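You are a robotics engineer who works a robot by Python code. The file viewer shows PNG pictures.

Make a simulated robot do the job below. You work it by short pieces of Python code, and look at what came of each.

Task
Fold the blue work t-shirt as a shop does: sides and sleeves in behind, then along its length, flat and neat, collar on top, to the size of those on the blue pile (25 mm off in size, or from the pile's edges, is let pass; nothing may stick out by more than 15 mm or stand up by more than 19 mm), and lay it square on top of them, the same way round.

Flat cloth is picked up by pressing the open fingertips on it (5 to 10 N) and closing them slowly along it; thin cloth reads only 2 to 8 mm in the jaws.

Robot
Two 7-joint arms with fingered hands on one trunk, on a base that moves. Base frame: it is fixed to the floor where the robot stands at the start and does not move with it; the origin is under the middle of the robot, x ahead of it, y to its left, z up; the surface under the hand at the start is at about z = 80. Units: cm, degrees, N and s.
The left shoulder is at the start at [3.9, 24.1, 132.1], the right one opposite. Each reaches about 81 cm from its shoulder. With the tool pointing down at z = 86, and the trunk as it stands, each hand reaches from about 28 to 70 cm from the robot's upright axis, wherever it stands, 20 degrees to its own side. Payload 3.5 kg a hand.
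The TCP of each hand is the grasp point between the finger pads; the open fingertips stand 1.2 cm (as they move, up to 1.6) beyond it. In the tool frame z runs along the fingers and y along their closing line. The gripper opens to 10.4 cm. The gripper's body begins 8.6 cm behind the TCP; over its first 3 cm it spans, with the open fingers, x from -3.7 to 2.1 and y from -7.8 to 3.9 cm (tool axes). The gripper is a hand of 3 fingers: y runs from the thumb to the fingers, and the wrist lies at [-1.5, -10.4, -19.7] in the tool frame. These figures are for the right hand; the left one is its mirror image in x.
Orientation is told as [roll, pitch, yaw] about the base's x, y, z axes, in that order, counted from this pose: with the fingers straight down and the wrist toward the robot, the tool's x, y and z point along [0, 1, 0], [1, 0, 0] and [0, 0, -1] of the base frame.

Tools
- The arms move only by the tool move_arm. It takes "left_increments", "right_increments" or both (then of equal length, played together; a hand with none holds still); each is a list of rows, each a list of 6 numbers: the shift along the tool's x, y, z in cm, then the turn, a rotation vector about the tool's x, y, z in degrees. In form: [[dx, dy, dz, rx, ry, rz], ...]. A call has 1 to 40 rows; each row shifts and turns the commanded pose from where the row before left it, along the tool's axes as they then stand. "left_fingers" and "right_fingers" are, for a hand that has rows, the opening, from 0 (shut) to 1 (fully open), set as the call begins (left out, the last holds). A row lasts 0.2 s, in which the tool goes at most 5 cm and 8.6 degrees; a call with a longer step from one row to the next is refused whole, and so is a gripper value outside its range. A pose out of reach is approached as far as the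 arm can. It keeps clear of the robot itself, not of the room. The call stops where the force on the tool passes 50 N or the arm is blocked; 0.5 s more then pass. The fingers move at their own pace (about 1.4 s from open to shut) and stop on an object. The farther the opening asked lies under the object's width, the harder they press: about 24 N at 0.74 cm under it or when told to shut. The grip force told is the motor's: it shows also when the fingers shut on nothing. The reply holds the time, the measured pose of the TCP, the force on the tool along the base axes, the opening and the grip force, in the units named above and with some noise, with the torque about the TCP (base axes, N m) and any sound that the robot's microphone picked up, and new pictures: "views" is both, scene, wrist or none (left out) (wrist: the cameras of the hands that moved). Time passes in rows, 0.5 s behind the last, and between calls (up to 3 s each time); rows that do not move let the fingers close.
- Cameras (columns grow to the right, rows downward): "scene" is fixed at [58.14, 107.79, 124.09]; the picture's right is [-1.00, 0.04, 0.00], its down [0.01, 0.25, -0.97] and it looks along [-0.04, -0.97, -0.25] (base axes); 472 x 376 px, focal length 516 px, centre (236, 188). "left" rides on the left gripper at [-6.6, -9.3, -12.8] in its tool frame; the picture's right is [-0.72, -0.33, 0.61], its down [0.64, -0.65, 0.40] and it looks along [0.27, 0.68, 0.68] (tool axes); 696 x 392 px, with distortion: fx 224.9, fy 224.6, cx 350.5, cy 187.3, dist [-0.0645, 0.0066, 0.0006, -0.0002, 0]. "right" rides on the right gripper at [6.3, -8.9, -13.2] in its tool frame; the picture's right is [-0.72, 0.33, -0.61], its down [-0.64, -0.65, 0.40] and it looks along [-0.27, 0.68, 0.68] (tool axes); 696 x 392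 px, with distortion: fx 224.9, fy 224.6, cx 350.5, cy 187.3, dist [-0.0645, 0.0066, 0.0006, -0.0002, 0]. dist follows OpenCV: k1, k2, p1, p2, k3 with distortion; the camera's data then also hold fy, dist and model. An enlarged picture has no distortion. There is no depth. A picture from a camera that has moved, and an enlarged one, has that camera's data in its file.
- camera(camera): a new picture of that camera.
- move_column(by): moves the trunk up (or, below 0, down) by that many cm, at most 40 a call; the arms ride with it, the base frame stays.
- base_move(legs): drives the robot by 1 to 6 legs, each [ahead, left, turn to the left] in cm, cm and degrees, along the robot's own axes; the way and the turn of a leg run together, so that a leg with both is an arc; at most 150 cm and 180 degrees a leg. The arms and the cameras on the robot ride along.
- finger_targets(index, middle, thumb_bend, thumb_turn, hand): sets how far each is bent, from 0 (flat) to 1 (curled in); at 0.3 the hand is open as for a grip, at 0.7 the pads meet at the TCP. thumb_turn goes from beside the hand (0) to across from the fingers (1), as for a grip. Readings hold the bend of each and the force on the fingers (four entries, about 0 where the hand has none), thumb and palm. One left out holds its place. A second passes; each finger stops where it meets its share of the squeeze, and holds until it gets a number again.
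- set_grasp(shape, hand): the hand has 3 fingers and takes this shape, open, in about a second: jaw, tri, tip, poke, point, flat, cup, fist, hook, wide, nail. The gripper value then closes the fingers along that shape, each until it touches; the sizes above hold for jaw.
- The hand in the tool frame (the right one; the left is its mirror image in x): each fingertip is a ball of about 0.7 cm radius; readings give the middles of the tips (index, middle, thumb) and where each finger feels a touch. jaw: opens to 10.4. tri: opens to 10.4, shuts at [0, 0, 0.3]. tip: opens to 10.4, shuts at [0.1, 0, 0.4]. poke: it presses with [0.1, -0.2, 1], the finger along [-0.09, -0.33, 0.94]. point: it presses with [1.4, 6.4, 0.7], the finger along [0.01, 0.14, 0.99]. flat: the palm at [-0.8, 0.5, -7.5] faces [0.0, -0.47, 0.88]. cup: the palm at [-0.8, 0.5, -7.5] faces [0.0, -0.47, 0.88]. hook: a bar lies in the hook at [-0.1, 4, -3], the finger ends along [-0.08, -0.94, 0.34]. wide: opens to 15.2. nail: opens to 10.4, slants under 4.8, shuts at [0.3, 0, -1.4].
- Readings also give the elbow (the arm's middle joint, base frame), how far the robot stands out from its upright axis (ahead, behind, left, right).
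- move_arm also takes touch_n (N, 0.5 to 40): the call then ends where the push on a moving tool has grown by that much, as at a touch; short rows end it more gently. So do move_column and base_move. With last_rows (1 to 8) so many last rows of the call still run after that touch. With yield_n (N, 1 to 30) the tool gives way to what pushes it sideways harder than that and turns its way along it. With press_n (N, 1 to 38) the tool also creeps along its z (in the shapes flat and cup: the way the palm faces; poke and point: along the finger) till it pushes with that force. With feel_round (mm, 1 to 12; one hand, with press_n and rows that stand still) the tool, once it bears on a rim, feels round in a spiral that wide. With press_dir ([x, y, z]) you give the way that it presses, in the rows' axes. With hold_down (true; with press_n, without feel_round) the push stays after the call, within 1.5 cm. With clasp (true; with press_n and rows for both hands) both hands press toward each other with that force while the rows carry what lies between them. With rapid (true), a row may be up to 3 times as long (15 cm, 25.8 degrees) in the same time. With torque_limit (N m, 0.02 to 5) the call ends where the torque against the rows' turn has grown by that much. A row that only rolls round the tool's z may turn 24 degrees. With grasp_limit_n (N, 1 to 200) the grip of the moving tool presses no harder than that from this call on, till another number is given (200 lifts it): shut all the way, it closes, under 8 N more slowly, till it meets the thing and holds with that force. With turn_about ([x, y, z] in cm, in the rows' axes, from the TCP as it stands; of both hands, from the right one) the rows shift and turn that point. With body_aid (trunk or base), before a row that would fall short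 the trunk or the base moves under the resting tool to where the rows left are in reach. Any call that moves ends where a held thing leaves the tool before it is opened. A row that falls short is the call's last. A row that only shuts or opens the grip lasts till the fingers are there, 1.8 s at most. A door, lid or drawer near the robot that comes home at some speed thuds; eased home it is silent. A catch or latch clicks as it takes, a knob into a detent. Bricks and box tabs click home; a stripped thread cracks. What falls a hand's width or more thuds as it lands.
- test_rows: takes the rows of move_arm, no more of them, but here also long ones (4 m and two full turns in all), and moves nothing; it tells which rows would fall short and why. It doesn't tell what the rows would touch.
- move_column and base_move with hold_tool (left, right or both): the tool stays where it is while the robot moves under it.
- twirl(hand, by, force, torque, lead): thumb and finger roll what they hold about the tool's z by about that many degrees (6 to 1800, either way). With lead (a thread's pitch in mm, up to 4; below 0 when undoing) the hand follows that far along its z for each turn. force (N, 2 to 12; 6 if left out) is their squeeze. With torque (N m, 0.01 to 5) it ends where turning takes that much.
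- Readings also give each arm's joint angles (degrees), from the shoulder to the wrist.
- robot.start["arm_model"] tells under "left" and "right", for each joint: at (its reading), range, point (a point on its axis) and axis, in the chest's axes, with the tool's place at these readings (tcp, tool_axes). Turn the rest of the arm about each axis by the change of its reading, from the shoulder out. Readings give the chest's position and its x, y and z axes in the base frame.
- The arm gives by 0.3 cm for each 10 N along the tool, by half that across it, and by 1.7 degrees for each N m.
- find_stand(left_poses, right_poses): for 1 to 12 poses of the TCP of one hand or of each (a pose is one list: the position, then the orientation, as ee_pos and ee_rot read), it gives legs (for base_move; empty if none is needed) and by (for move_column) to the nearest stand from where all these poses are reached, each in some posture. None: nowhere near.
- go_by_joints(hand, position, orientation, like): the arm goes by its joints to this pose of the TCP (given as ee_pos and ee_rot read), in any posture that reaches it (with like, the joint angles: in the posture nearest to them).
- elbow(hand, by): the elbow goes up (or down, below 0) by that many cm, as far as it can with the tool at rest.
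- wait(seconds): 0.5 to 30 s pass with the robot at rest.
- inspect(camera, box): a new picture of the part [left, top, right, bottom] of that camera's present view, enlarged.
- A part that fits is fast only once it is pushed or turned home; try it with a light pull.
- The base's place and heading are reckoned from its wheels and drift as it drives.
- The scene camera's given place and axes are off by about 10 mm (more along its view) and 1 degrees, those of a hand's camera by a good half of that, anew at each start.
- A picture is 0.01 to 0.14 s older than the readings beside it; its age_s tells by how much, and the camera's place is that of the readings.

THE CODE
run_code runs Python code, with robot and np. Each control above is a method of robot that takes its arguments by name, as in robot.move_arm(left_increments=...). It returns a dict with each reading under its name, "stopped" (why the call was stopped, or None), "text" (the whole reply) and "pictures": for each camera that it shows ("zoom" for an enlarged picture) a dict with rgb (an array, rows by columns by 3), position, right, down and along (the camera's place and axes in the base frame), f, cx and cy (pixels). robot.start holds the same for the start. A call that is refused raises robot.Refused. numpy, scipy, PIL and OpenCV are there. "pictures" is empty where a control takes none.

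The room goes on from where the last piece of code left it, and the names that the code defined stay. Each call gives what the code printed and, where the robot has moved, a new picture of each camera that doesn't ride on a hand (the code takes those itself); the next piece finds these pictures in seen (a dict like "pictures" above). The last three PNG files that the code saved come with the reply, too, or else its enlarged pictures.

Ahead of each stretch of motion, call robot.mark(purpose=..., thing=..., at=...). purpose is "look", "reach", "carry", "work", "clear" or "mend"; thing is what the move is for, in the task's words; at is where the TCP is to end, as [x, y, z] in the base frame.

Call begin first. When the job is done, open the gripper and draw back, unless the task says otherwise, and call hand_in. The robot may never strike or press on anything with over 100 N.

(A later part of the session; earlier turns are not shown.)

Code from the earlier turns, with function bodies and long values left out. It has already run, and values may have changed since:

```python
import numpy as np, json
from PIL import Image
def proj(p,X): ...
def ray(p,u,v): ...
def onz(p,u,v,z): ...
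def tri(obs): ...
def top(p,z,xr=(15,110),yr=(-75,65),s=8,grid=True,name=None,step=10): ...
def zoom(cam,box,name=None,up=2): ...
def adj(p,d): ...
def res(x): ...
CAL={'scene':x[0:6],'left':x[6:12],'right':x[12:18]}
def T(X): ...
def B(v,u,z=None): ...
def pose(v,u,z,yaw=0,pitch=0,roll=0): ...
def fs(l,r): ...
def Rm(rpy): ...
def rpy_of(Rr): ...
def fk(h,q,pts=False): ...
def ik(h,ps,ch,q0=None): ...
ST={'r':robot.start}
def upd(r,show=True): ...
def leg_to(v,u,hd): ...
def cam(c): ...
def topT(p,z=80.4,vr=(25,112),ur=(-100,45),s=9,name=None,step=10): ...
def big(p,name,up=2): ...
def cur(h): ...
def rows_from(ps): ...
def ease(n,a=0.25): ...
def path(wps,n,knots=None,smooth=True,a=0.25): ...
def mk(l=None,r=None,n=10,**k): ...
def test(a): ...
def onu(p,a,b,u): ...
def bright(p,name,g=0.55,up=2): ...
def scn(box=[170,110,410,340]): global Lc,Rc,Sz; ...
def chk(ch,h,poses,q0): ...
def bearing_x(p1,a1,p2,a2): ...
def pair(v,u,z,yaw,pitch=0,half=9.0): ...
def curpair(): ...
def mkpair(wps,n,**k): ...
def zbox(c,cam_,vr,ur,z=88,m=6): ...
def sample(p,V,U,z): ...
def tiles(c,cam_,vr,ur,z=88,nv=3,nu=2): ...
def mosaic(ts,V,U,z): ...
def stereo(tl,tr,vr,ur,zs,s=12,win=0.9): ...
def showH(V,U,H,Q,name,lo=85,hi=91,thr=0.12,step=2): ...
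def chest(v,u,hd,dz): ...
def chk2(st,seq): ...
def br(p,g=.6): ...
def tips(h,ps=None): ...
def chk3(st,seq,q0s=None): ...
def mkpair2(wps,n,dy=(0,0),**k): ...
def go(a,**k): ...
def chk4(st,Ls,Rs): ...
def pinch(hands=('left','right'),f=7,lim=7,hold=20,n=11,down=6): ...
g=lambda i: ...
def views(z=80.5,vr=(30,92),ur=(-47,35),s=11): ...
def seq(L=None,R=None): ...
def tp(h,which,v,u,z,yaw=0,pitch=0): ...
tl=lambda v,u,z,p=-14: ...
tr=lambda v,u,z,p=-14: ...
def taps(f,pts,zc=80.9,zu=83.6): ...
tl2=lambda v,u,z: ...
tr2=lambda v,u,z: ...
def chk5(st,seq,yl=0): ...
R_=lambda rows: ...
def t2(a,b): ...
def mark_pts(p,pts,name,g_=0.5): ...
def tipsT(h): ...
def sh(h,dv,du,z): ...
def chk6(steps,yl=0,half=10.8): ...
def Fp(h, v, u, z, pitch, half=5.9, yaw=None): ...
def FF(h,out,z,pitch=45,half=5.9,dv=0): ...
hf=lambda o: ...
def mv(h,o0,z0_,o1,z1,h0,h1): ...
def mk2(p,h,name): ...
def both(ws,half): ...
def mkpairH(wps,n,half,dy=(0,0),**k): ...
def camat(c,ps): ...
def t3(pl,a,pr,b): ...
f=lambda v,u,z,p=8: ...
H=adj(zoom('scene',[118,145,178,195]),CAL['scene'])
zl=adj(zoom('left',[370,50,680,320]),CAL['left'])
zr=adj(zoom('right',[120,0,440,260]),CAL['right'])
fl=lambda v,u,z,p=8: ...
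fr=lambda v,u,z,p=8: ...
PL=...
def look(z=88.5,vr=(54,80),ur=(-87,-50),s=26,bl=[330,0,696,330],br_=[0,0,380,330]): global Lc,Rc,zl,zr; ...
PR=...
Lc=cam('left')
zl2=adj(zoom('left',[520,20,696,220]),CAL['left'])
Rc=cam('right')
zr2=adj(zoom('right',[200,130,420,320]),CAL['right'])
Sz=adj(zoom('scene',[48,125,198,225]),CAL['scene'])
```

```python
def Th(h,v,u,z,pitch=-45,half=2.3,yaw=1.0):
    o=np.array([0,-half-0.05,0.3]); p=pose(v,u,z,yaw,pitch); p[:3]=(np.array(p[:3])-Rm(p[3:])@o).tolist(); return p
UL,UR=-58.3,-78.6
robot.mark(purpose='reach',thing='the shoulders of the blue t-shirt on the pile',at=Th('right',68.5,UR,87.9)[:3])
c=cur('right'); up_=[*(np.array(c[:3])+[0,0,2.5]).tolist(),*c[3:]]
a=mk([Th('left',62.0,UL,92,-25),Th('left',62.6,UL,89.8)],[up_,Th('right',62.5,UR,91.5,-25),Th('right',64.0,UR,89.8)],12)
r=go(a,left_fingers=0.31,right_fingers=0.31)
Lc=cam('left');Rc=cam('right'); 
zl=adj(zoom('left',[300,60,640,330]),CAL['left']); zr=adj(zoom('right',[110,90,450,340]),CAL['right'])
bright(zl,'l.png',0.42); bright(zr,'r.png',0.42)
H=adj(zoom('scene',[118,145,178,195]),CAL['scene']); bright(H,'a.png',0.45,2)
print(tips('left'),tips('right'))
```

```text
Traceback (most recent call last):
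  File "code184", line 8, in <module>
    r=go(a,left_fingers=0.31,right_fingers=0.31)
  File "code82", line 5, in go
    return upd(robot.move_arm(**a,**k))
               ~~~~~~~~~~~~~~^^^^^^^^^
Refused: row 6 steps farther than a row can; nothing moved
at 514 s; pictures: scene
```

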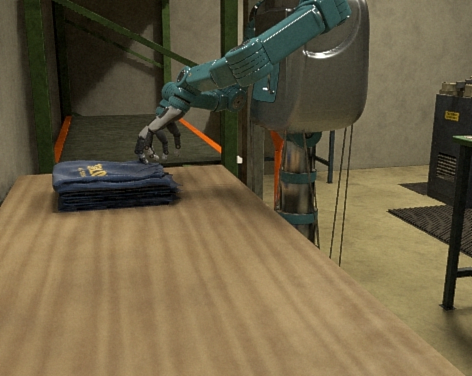

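```python
a=mk([Th('left',62.0,UL,92,-25),Th('left',62.6,UL,89.8)],[up_,Th('right',62.5,UR,91.5,-25),Th('right',64.0,UR,89.8)],16)
r=go(a,left_fingers=0.31,right_fingers=0.31)
Lc=cam('left');Rc=cam('right'); 
zl=adj(zoom('left',[300,60,640,330]),CAL['left']); zr=adj(zoom('right',[110,90,450,340]),CAL['right'])
bright(zl,'l.png',0.42); bright(zr,'r.png',0.42)
H=adj(zoom('scene',[118,145,178,195]),CAL['scene']); bright(H,'a.png',0.45,2)
print(tips('left'),tips('right'))
```

```text
t 517.5 stopped None base [33.95, -59.01, 15.2] [ 19.3 -65.3] chest z 135.19
left [ 64.05 -58.26  91.62] rpy [  0.1 -44.9   0.9] F [0.1, 1.2, -0.7] w 3.37 gf 0.0 ff [0.0, 0.1, 0.0, 0.0, 0.0, 0.1] q [46.3, 19.2, -111.0, 90.0, -42.2, -88.3, 118.0]
right [ 65.44 -78.54  91.66] rpy [  0.  -44.9   1.2] F [0.3, -5.2, 0.8] w 3.22 gf 0.0 ff [0.1, 0.1, 0.1, 0.0, 0.0, 0.0] q [-6.1, 14.0, -31.9, 95.6, -81.6, -32.7, 94.0]
[[ 66.  -58.8  93. ]
 [ 66.  -57.1  93. ]
 [ 62.5 -58.2  89.7]] [[ 67.3 -77.9  93.1]
 [ 67.4 -79.7  93. ]
 [ 64.  -78.6  89.8]]
at 518 s; pictures: scene, l.png, r.png, a.png
```

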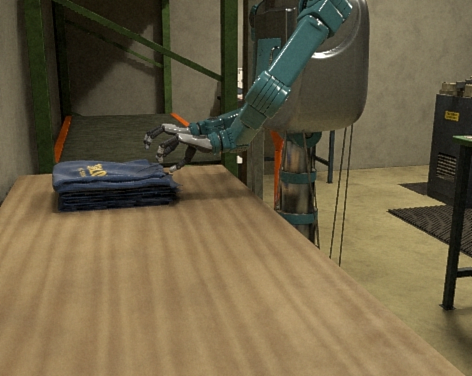

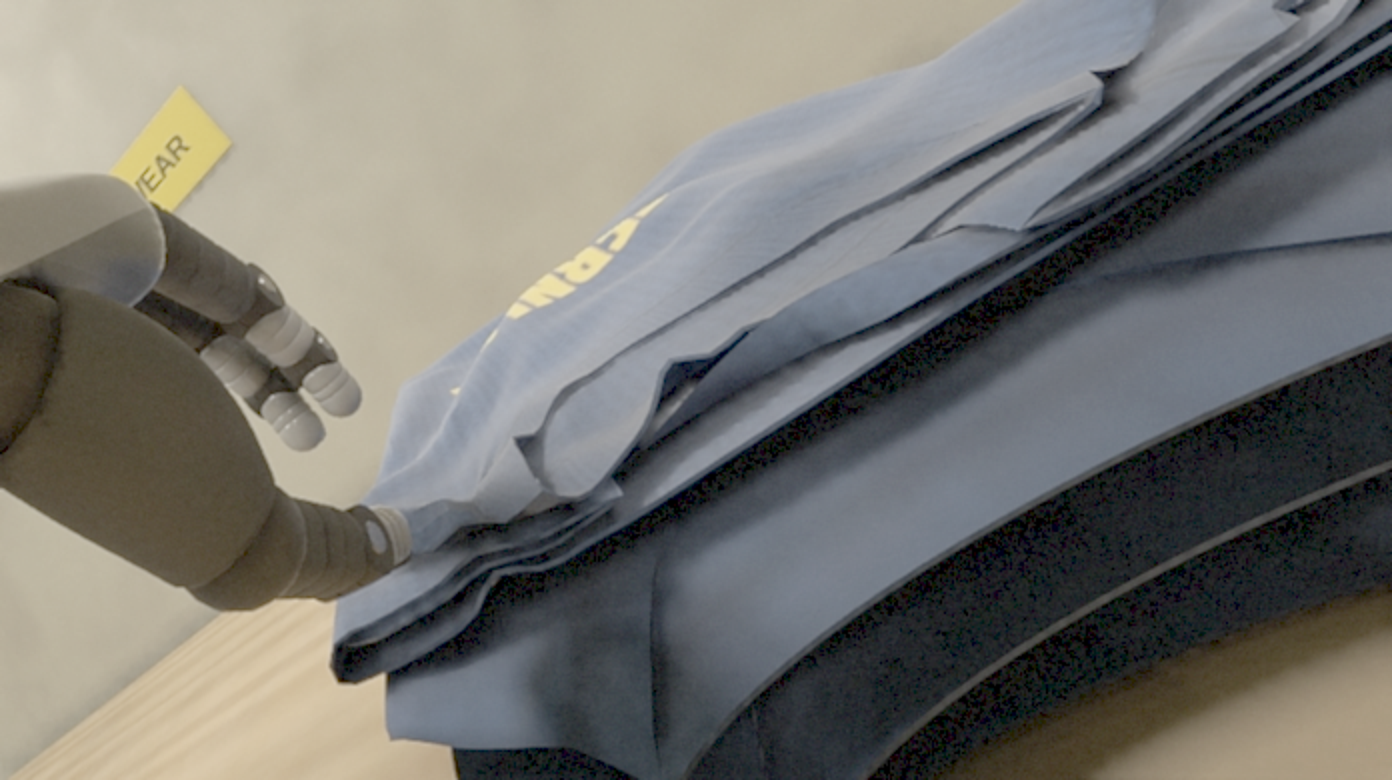

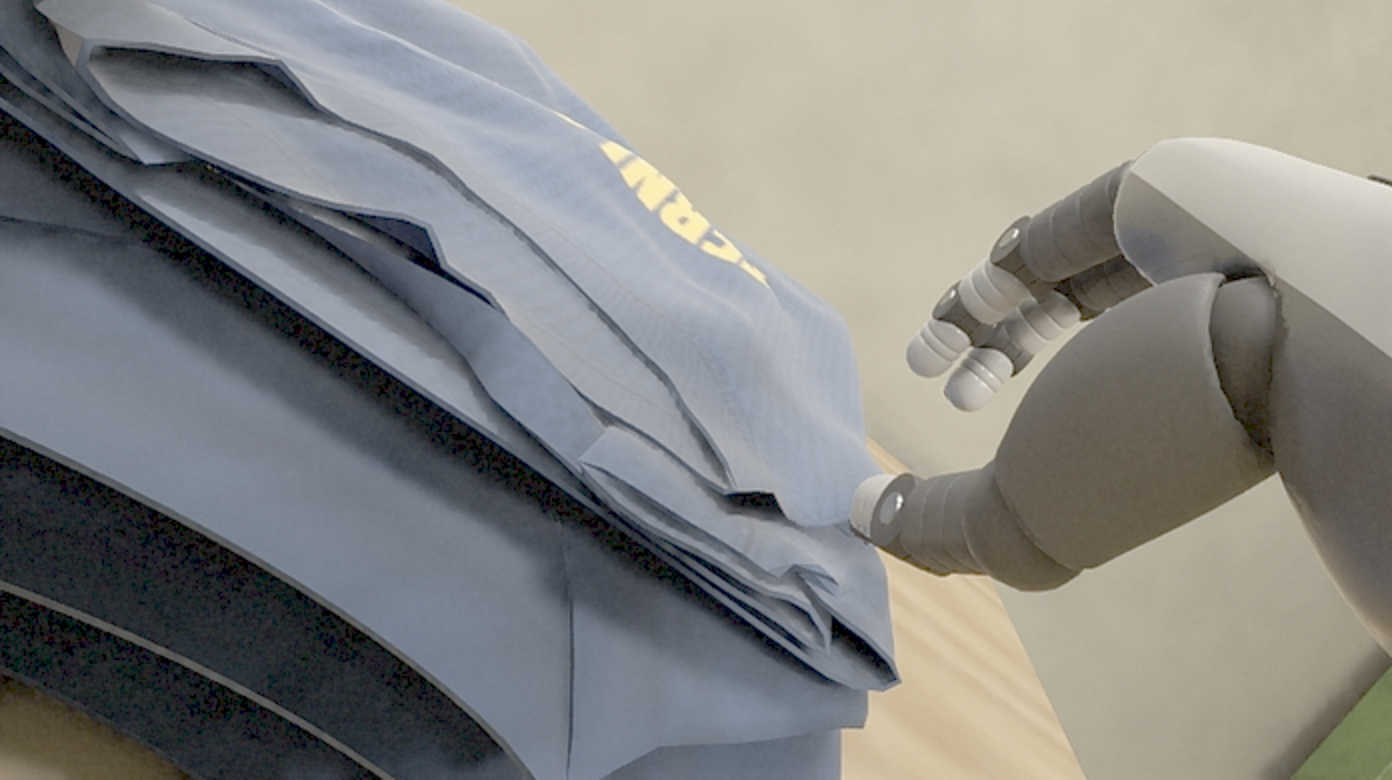

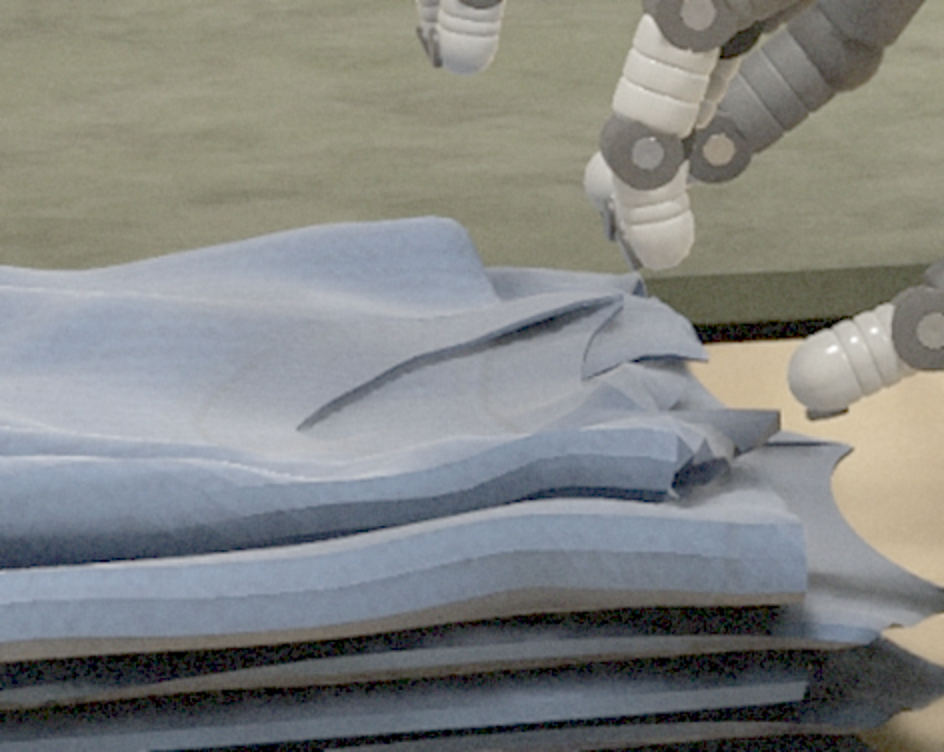

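```python
robot.mark(purpose='work',thing='draw the collar half of the blue t-shirt over its hem',at=Th('right',68.7,UR,87.7)[:3])
PR=[Th('right',65.5,UR,91.0),Th('right',68.2,UR,91.8),Th('right',70.0,UR,91.0),Th('right',70.2,UR,89.3),Th('right',70.2,UR,88.2),Th('right',70.2,UR,87.7),Th('right',70.2,UR,87.7),Th('right',70.2,UR,87.7)]
r=go(seq(None,PR))
print(tips('right'))
zl=adj(zoom('left',[440,0,696,200]),CAL['left']); bright(zl,'l.png',0.42)
zr=adj(zoom('right',[200,130,460,340]),CAL['right']); bright(zr,'r.png',0.42)
```

```text
t 519.2 stopped None base [33.95, -59.01, 15.2] [ 19.3 -65.3] chest z 135.15
left [ 64.06 -58.23  91.64] rpy [  0.1 -44.9   0.9] F [0.2, 1.3, -0.7] w 3.37 gf 0.0 ff [0.1, 0.1, 0.1, 0.0, 0.0, 0.0] q [46.3, 19.2, -111.0, 90.1, -42.1, -88.3, 117.9]
right [ 71.71 -78.57  89.59] rpy [  0.  -44.9   1.2] F [0.7, -4.8, 2.1] w 3.22 gf 0.1 ff [0.1, 0.1, 0.1, 0.0, 0.0, 0.0] q [6.3, 12.5, -34.5, 79.8, -83.8, -31.7, 103.0]
[[ 73.5 -77.9  91. ]
 [ 73.7 -79.7  91. ]
 [ 70.2 -78.6  87.8]]
at 519 s; pictures: scene, l.png, r.png
```

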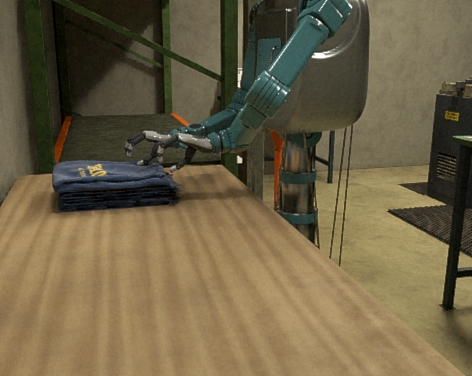

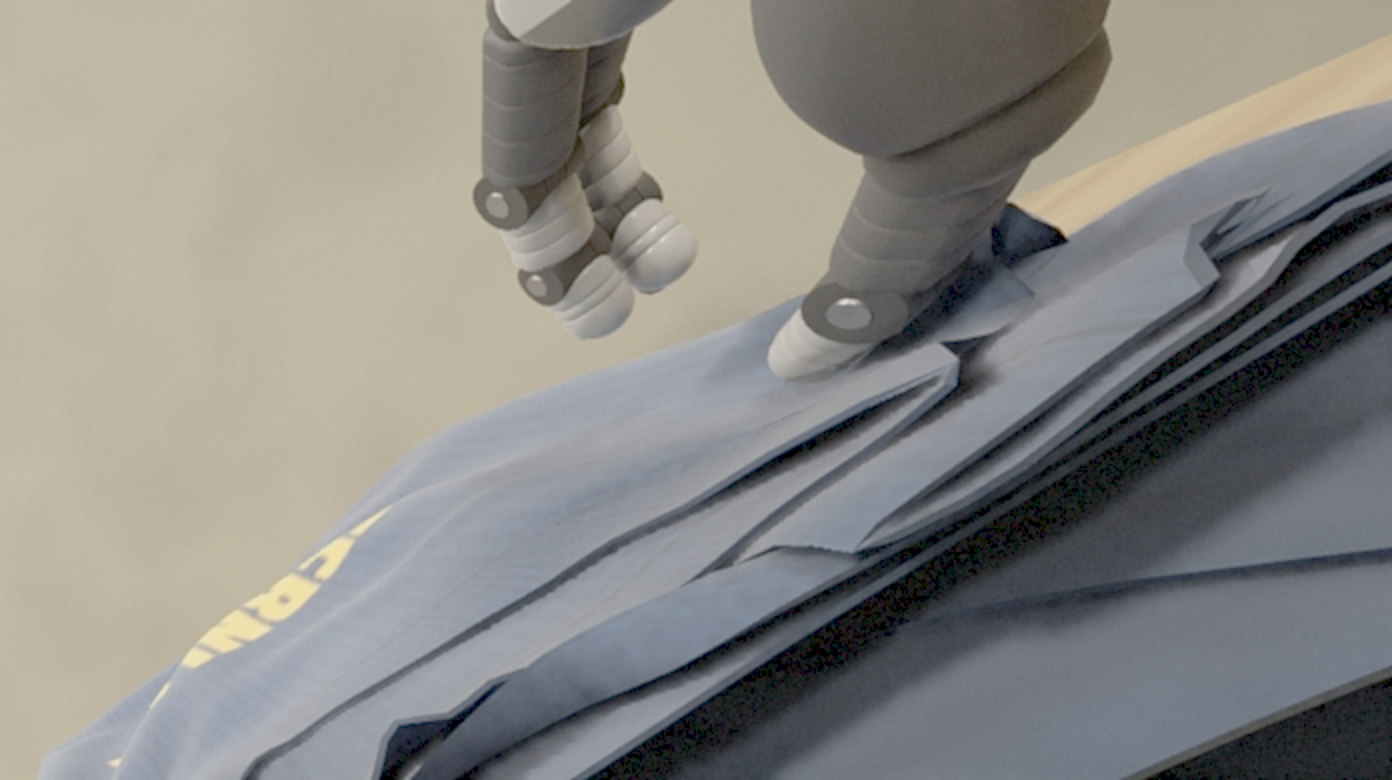

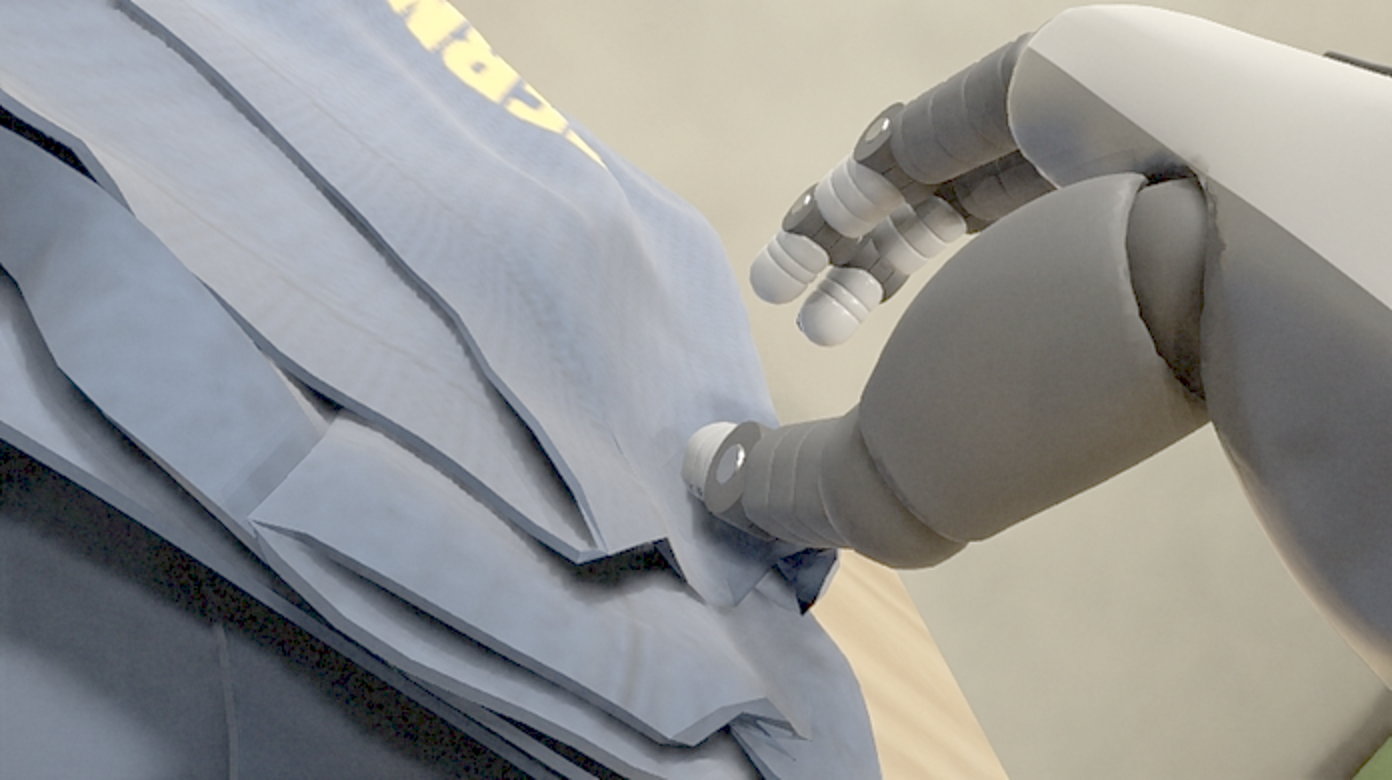

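```python
PR=[Th('right',70.0,UR,87.65),Th('right',69.5,UR,87.65),Th('right',69.0,UR,87.65),Th('right',68.6,UR,87.65)]
r=go(seq(None,PR))
zl=adj(zoom('left',[440,0,696,200]),CAL['left']); bright(zl,'l.png',0.42)
zr=adj(zoom('right',[200,130,460,340]),CAL['right']); bright(zr,'r.png',0.42)
Sz=adj(zoom('scene',[48,125,198,225]),CAL['scene']); bright(Sz,'s.png',0.45,2)
```

```text
t 520.5 stopped None base [33.95, -59.01, 15.2] [ 19.3 -65.3] chest z 135.14
left [ 64.07 -58.24  91.63] rpy [  0.1 -44.9   0.9] F [0.5, 1.0, -0.7] w 3.37 gf 0.1 ff [0.0, 0.0, 0.0, 0.1, 0.0, 0.0] q [46.3, 19.2, -111.0, 90.1, -42.1, -88.3, 117.9]
right [ 70.07 -78.59  89.54] rpy [  0.  -44.9   0.7] F [0.5, -5.1, 1.7] w 3.29 gf 0.0 ff [0.0, 0.0, 0.0, 0.0, 0.0, 0.0] q [3.6, 12.9, -34.6, 82.7, -84.1, -33.1, 102.2]
at 521 s; pictures: scene, l.png, r.png, s.png
```

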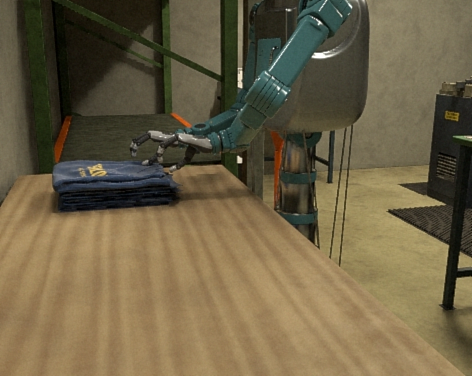

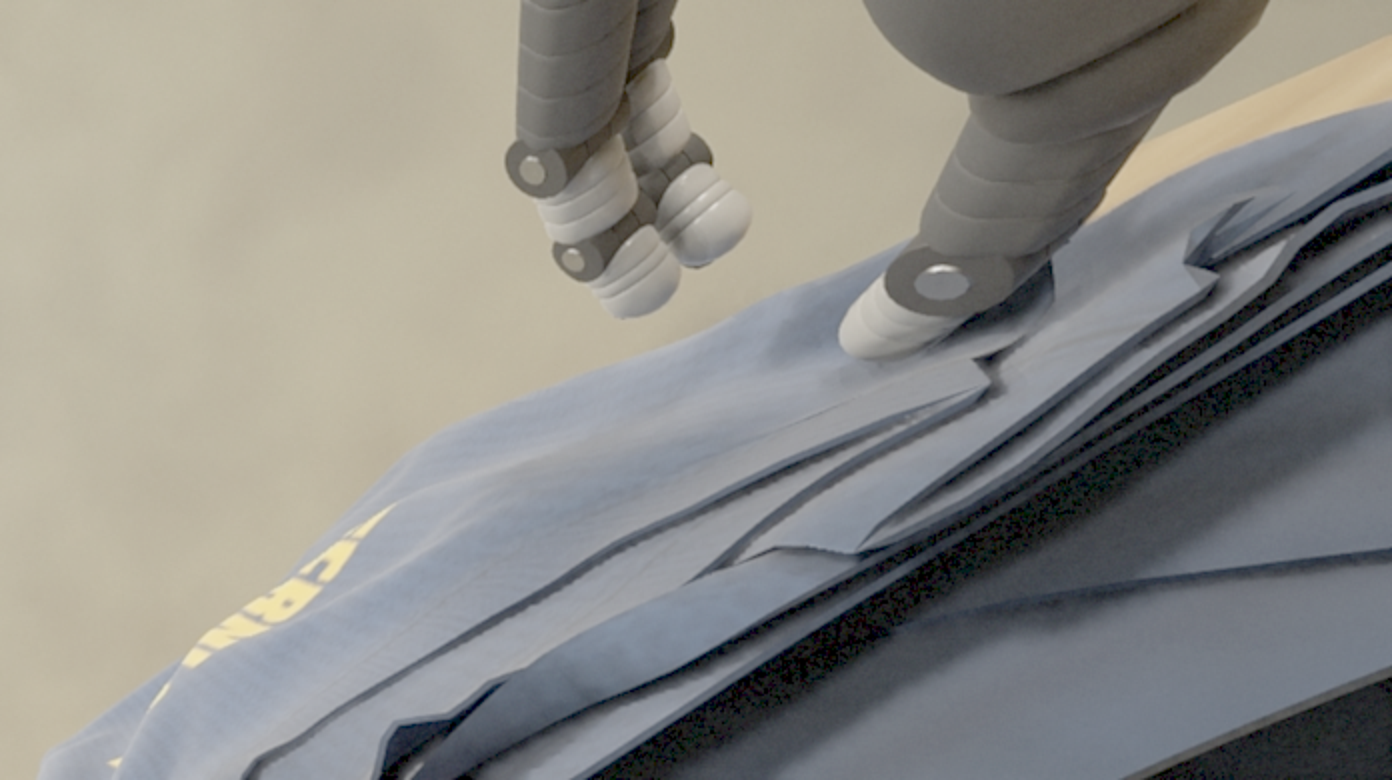

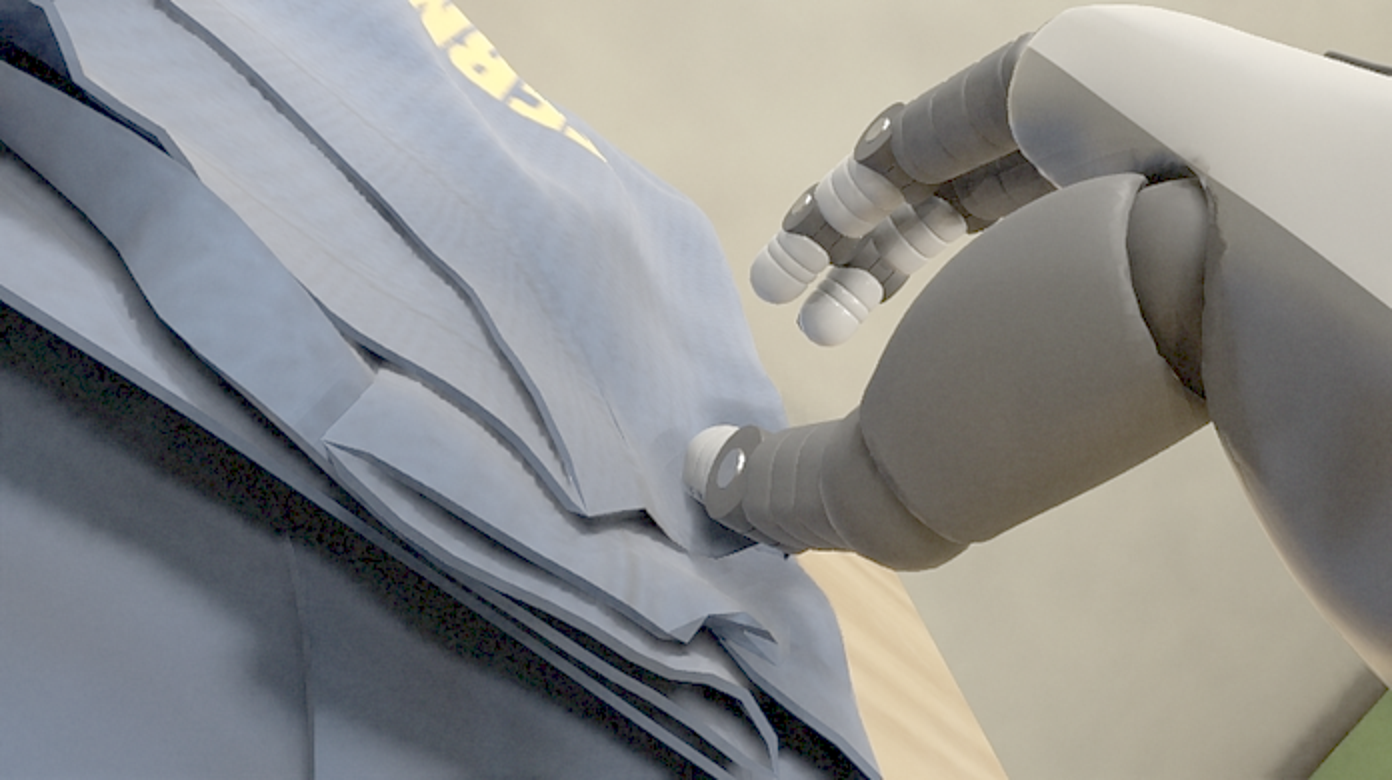

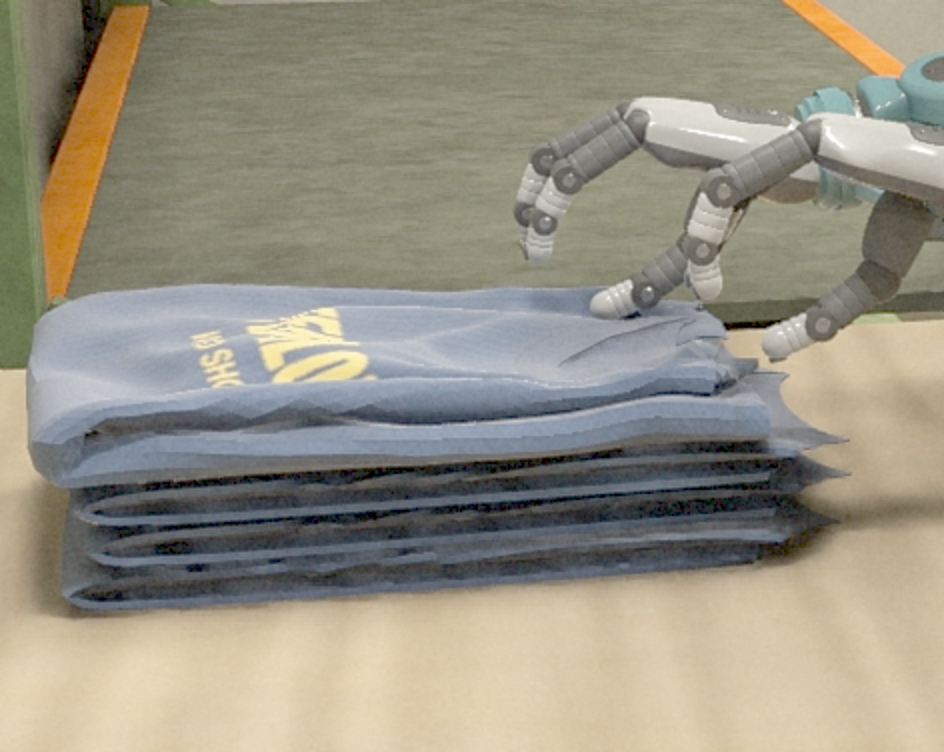

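```python
robot.mark(purpose='reach',thing='the right shoulder of the blue t-shirt on the pile',at=Th('right',67.3,-77.6,87.5,-50)[:3])
TR=lambda v,u,z,p=-50,half=2.3: Th('right',v,u,z,p,half,4.0)
PR=[Th('right',68.5,UR,89.3),TR(67,-78.2,90.6,-47),TR(64.6,-77.6,90.5,-49),TR(63.7,-77.4,89.3),TR(63.7,-77.4,88.1),TR(63.8,-77.4,87.4),TR(64.2,-77.35,87.3)]
r=go(seq(None,PR))
print(tips('right'))
zl=adj(zoom('left',[440,0,696,200]),CAL['left']); bright(zl,'l.png',0.42)
zr=adj(zoom('right',[240,160,420,310]),CAL['right']); bright(zr,'r.png',0.42)
```

```text
t 522.4 stopped None base [33.95, -59.01, 15.2] [ 19.3 -65.3] chest z 135.14
left [ 64.03 -58.24  91.65] rpy [  0.1 -44.9   0.9] F [0.2, 1.2, -0.8] w 3.37 gf 0.1 ff [0.0, 0.0, 0.1, 0.0, 0.1, 0.0] q [46.3, 19.3, -111.0, 90.2, -42.1, -88.3, 117.9]
right [ 65.4  -77.24  89.28] rpy [ -0.1 -50.1   4.2] F [-0.5, -5.5, 1.3] w 3.44 gf 0.2 ff [0.0, 0.0, 0.1, 0.0, 0.0, 0.0] q [-1.1, 16.6, -40.6, 84.4, -98.8, -38.9, 116.7]
[[ 67.  -76.5  90.9]
 [ 67.3 -78.3  90.8]
 [ 64.1 -77.4  87.3]]
at 522 s; pictures: scene, l.png, r.png
```

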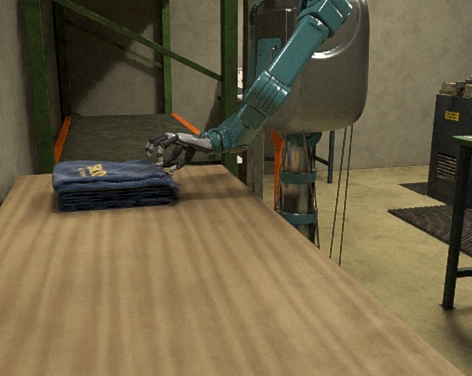

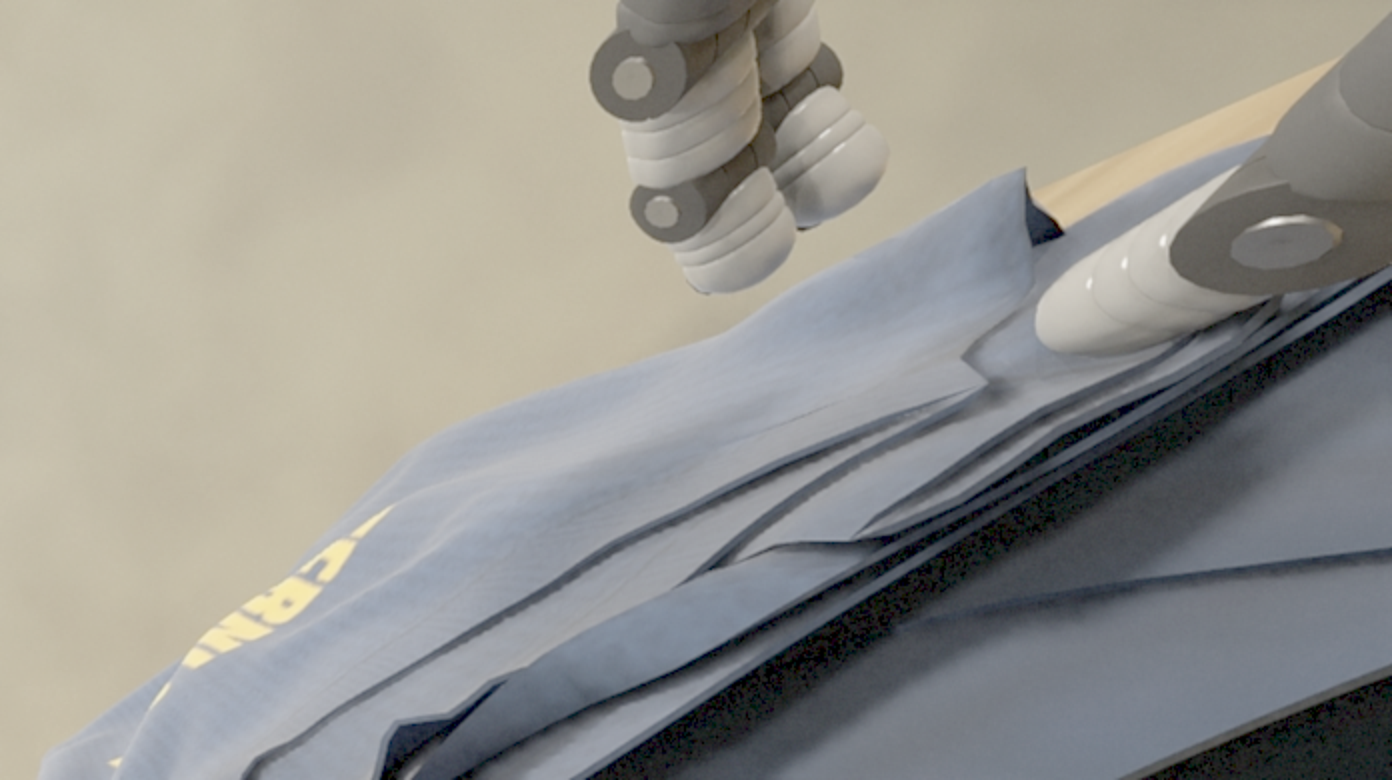

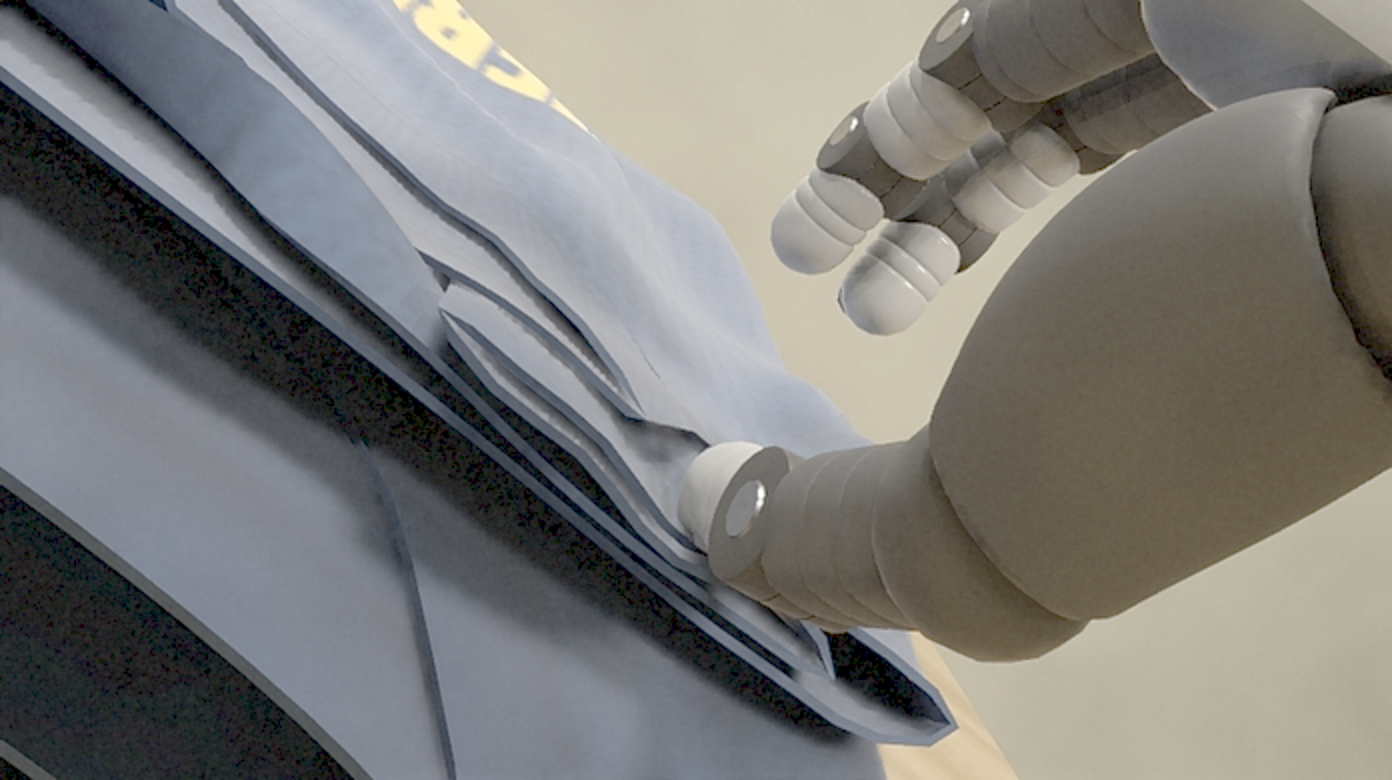

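```python
PR=[TR(64.6,-77.2,87.15),TR(65.2,-77.0,87.1),TR(65.8,-76.9,87.1),TR(66.3,-76.9,87.15)]
r=go(seq(None,PR))
print(tips('right'))
zl=adj(zoom('left',[480,0,696,170]),CAL['left']); bright(zl,'l.png',0.42)
zr=adj(zoom('right',[240,160,420,310]),CAL['right']); bright(zr,'r.png',0.42)
```

```text
t 523.7 stopped None base [33.95, -59.01, 15.2] [ 19.3 -65.3] chest z 135.14
left [ 64.02 -58.24  91.65] rpy [  0.1 -44.9   0.9] F [0.6, 1.2, -0.6] w 3.37 gf 0.0 ff [0.0, 0.1, 0.1, 0.0, 0.0, 0.1] q [46.3, 19.3, -111.0, 90.2, -42.1, -88.3, 117.9]
right [ 67.57 -76.8   89.16] rpy [ -0.1 -50.1   4.1] F [-0.7, -5.8, 1.5] w 3.33 gf 0.0 ff [0.0, 0.0, 0.1, 0.0, 0.0, 0.0] q [2.5, 14.9, -40.6, 80.5, -98.4, -37.9, 117.3]
[[ 69.2 -76.   90.8]
 [ 69.5 -77.8  90.7]
 [ 66.3 -76.9  87.2]]
at 524 s; pictures: scene, l.png, r.png
```

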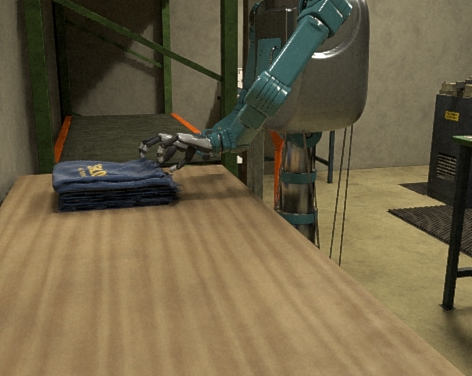

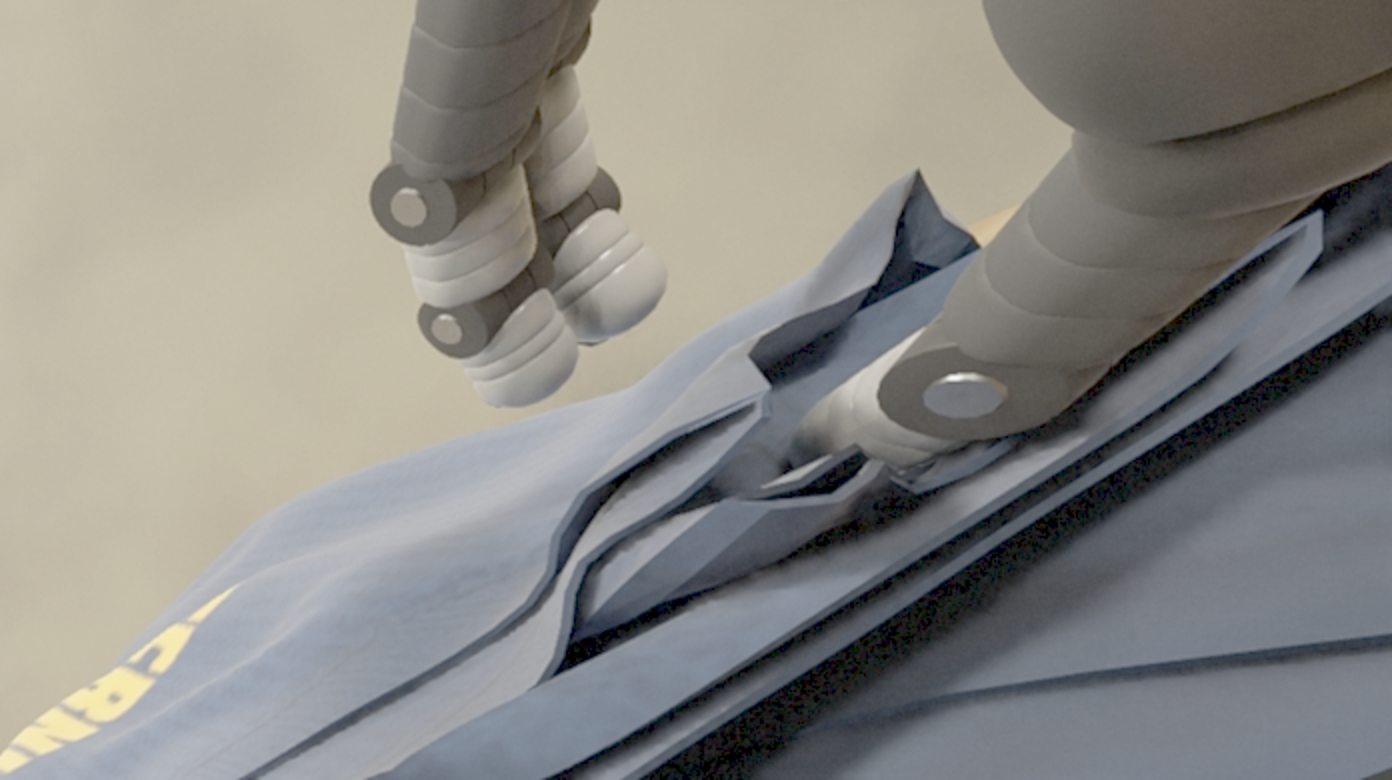

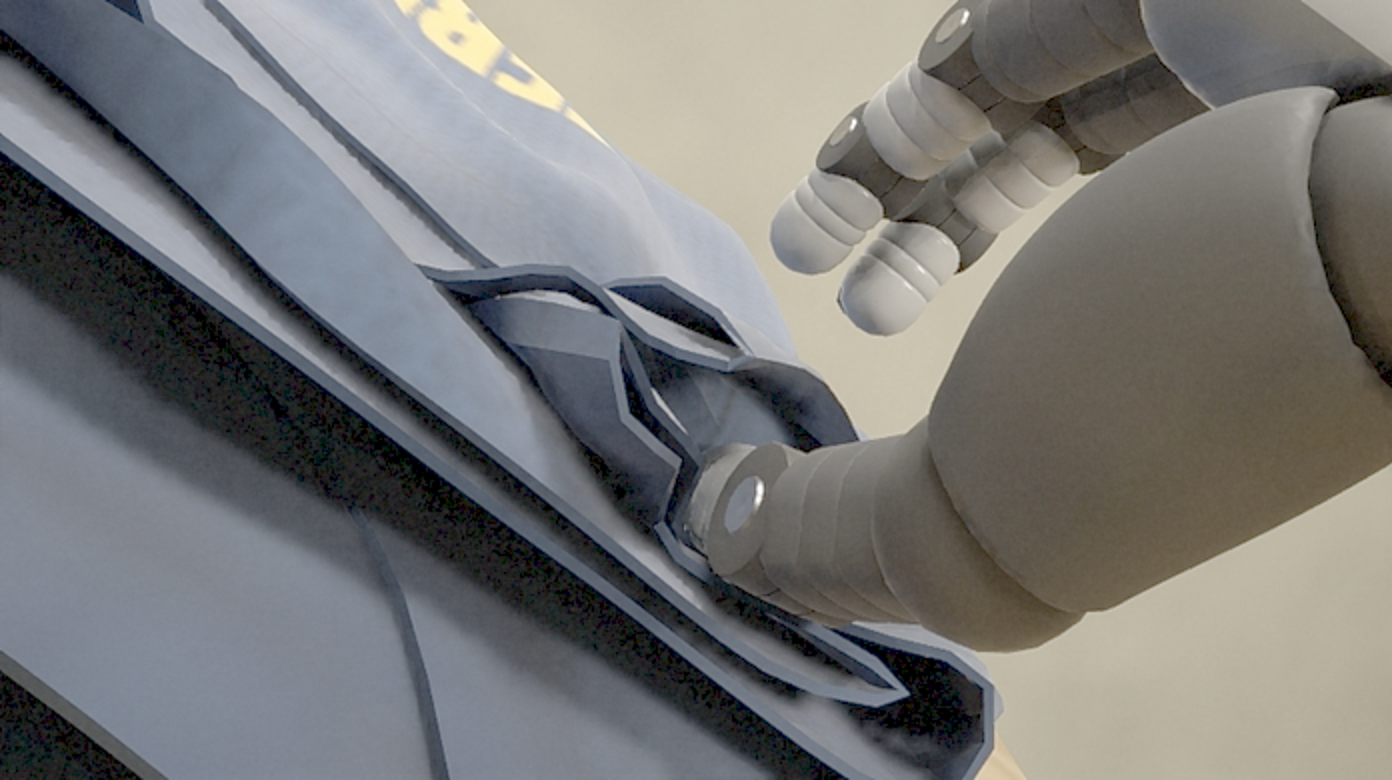

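```python
PR=[TR(66.0,-76.9,87.3),TR(65.9,-76.9,87.9),TR(66.2,-76.9,88.5),TR(66.4,-76.9,88.8)]
r=go(seq(None,PR))
print(tips('right'))
zl=adj(zoom('left',[480,0,696,170]),CAL['left']); bright(zl,'l.png',0.42)
zr=adj(zoom('right',[240,160,420,310]),CAL['right']); bright(zr,'r.png',0.42)
H=adj(zoom('scene',[118,145,178,195]),CAL['scene']); bright(H,'a.png',0.45,2)
```

```text
t 524.8 stopped None base [33.95, -59.01, 15.2] [ 19.3 -65.3] chest z 135.14
left [ 64.04 -58.24  91.65] rpy [  0.1 -44.9   0.9] F [0.4, 0.9, -0.7] w 3.37 gf 0.1 ff [0.0, 0.0, 0.0, 0.0, 0.1, 0.1] q [46.3, 19.3, -111.0, 90.2, -42.1, -88.3, 117.9]
right [ 67.73 -76.84  90.73] rpy [ -0.1 -50.    3.6] F [0.0, -5.9, 1.1] w 3.29 gf 0.1 ff [0.0, 0.0, 0.0, 0.0, 0.0, 0.0] q [1.2, 14.7, -38.5, 84.8, -94.9, -36.4, 111.6]
[[ 69.4 -76.1  92.3]
 [ 69.6 -77.9  92.3]
 [ 66.4 -77.   88.8]]
at 525 s; pictures: scene, l.png, r.png, a.png
```

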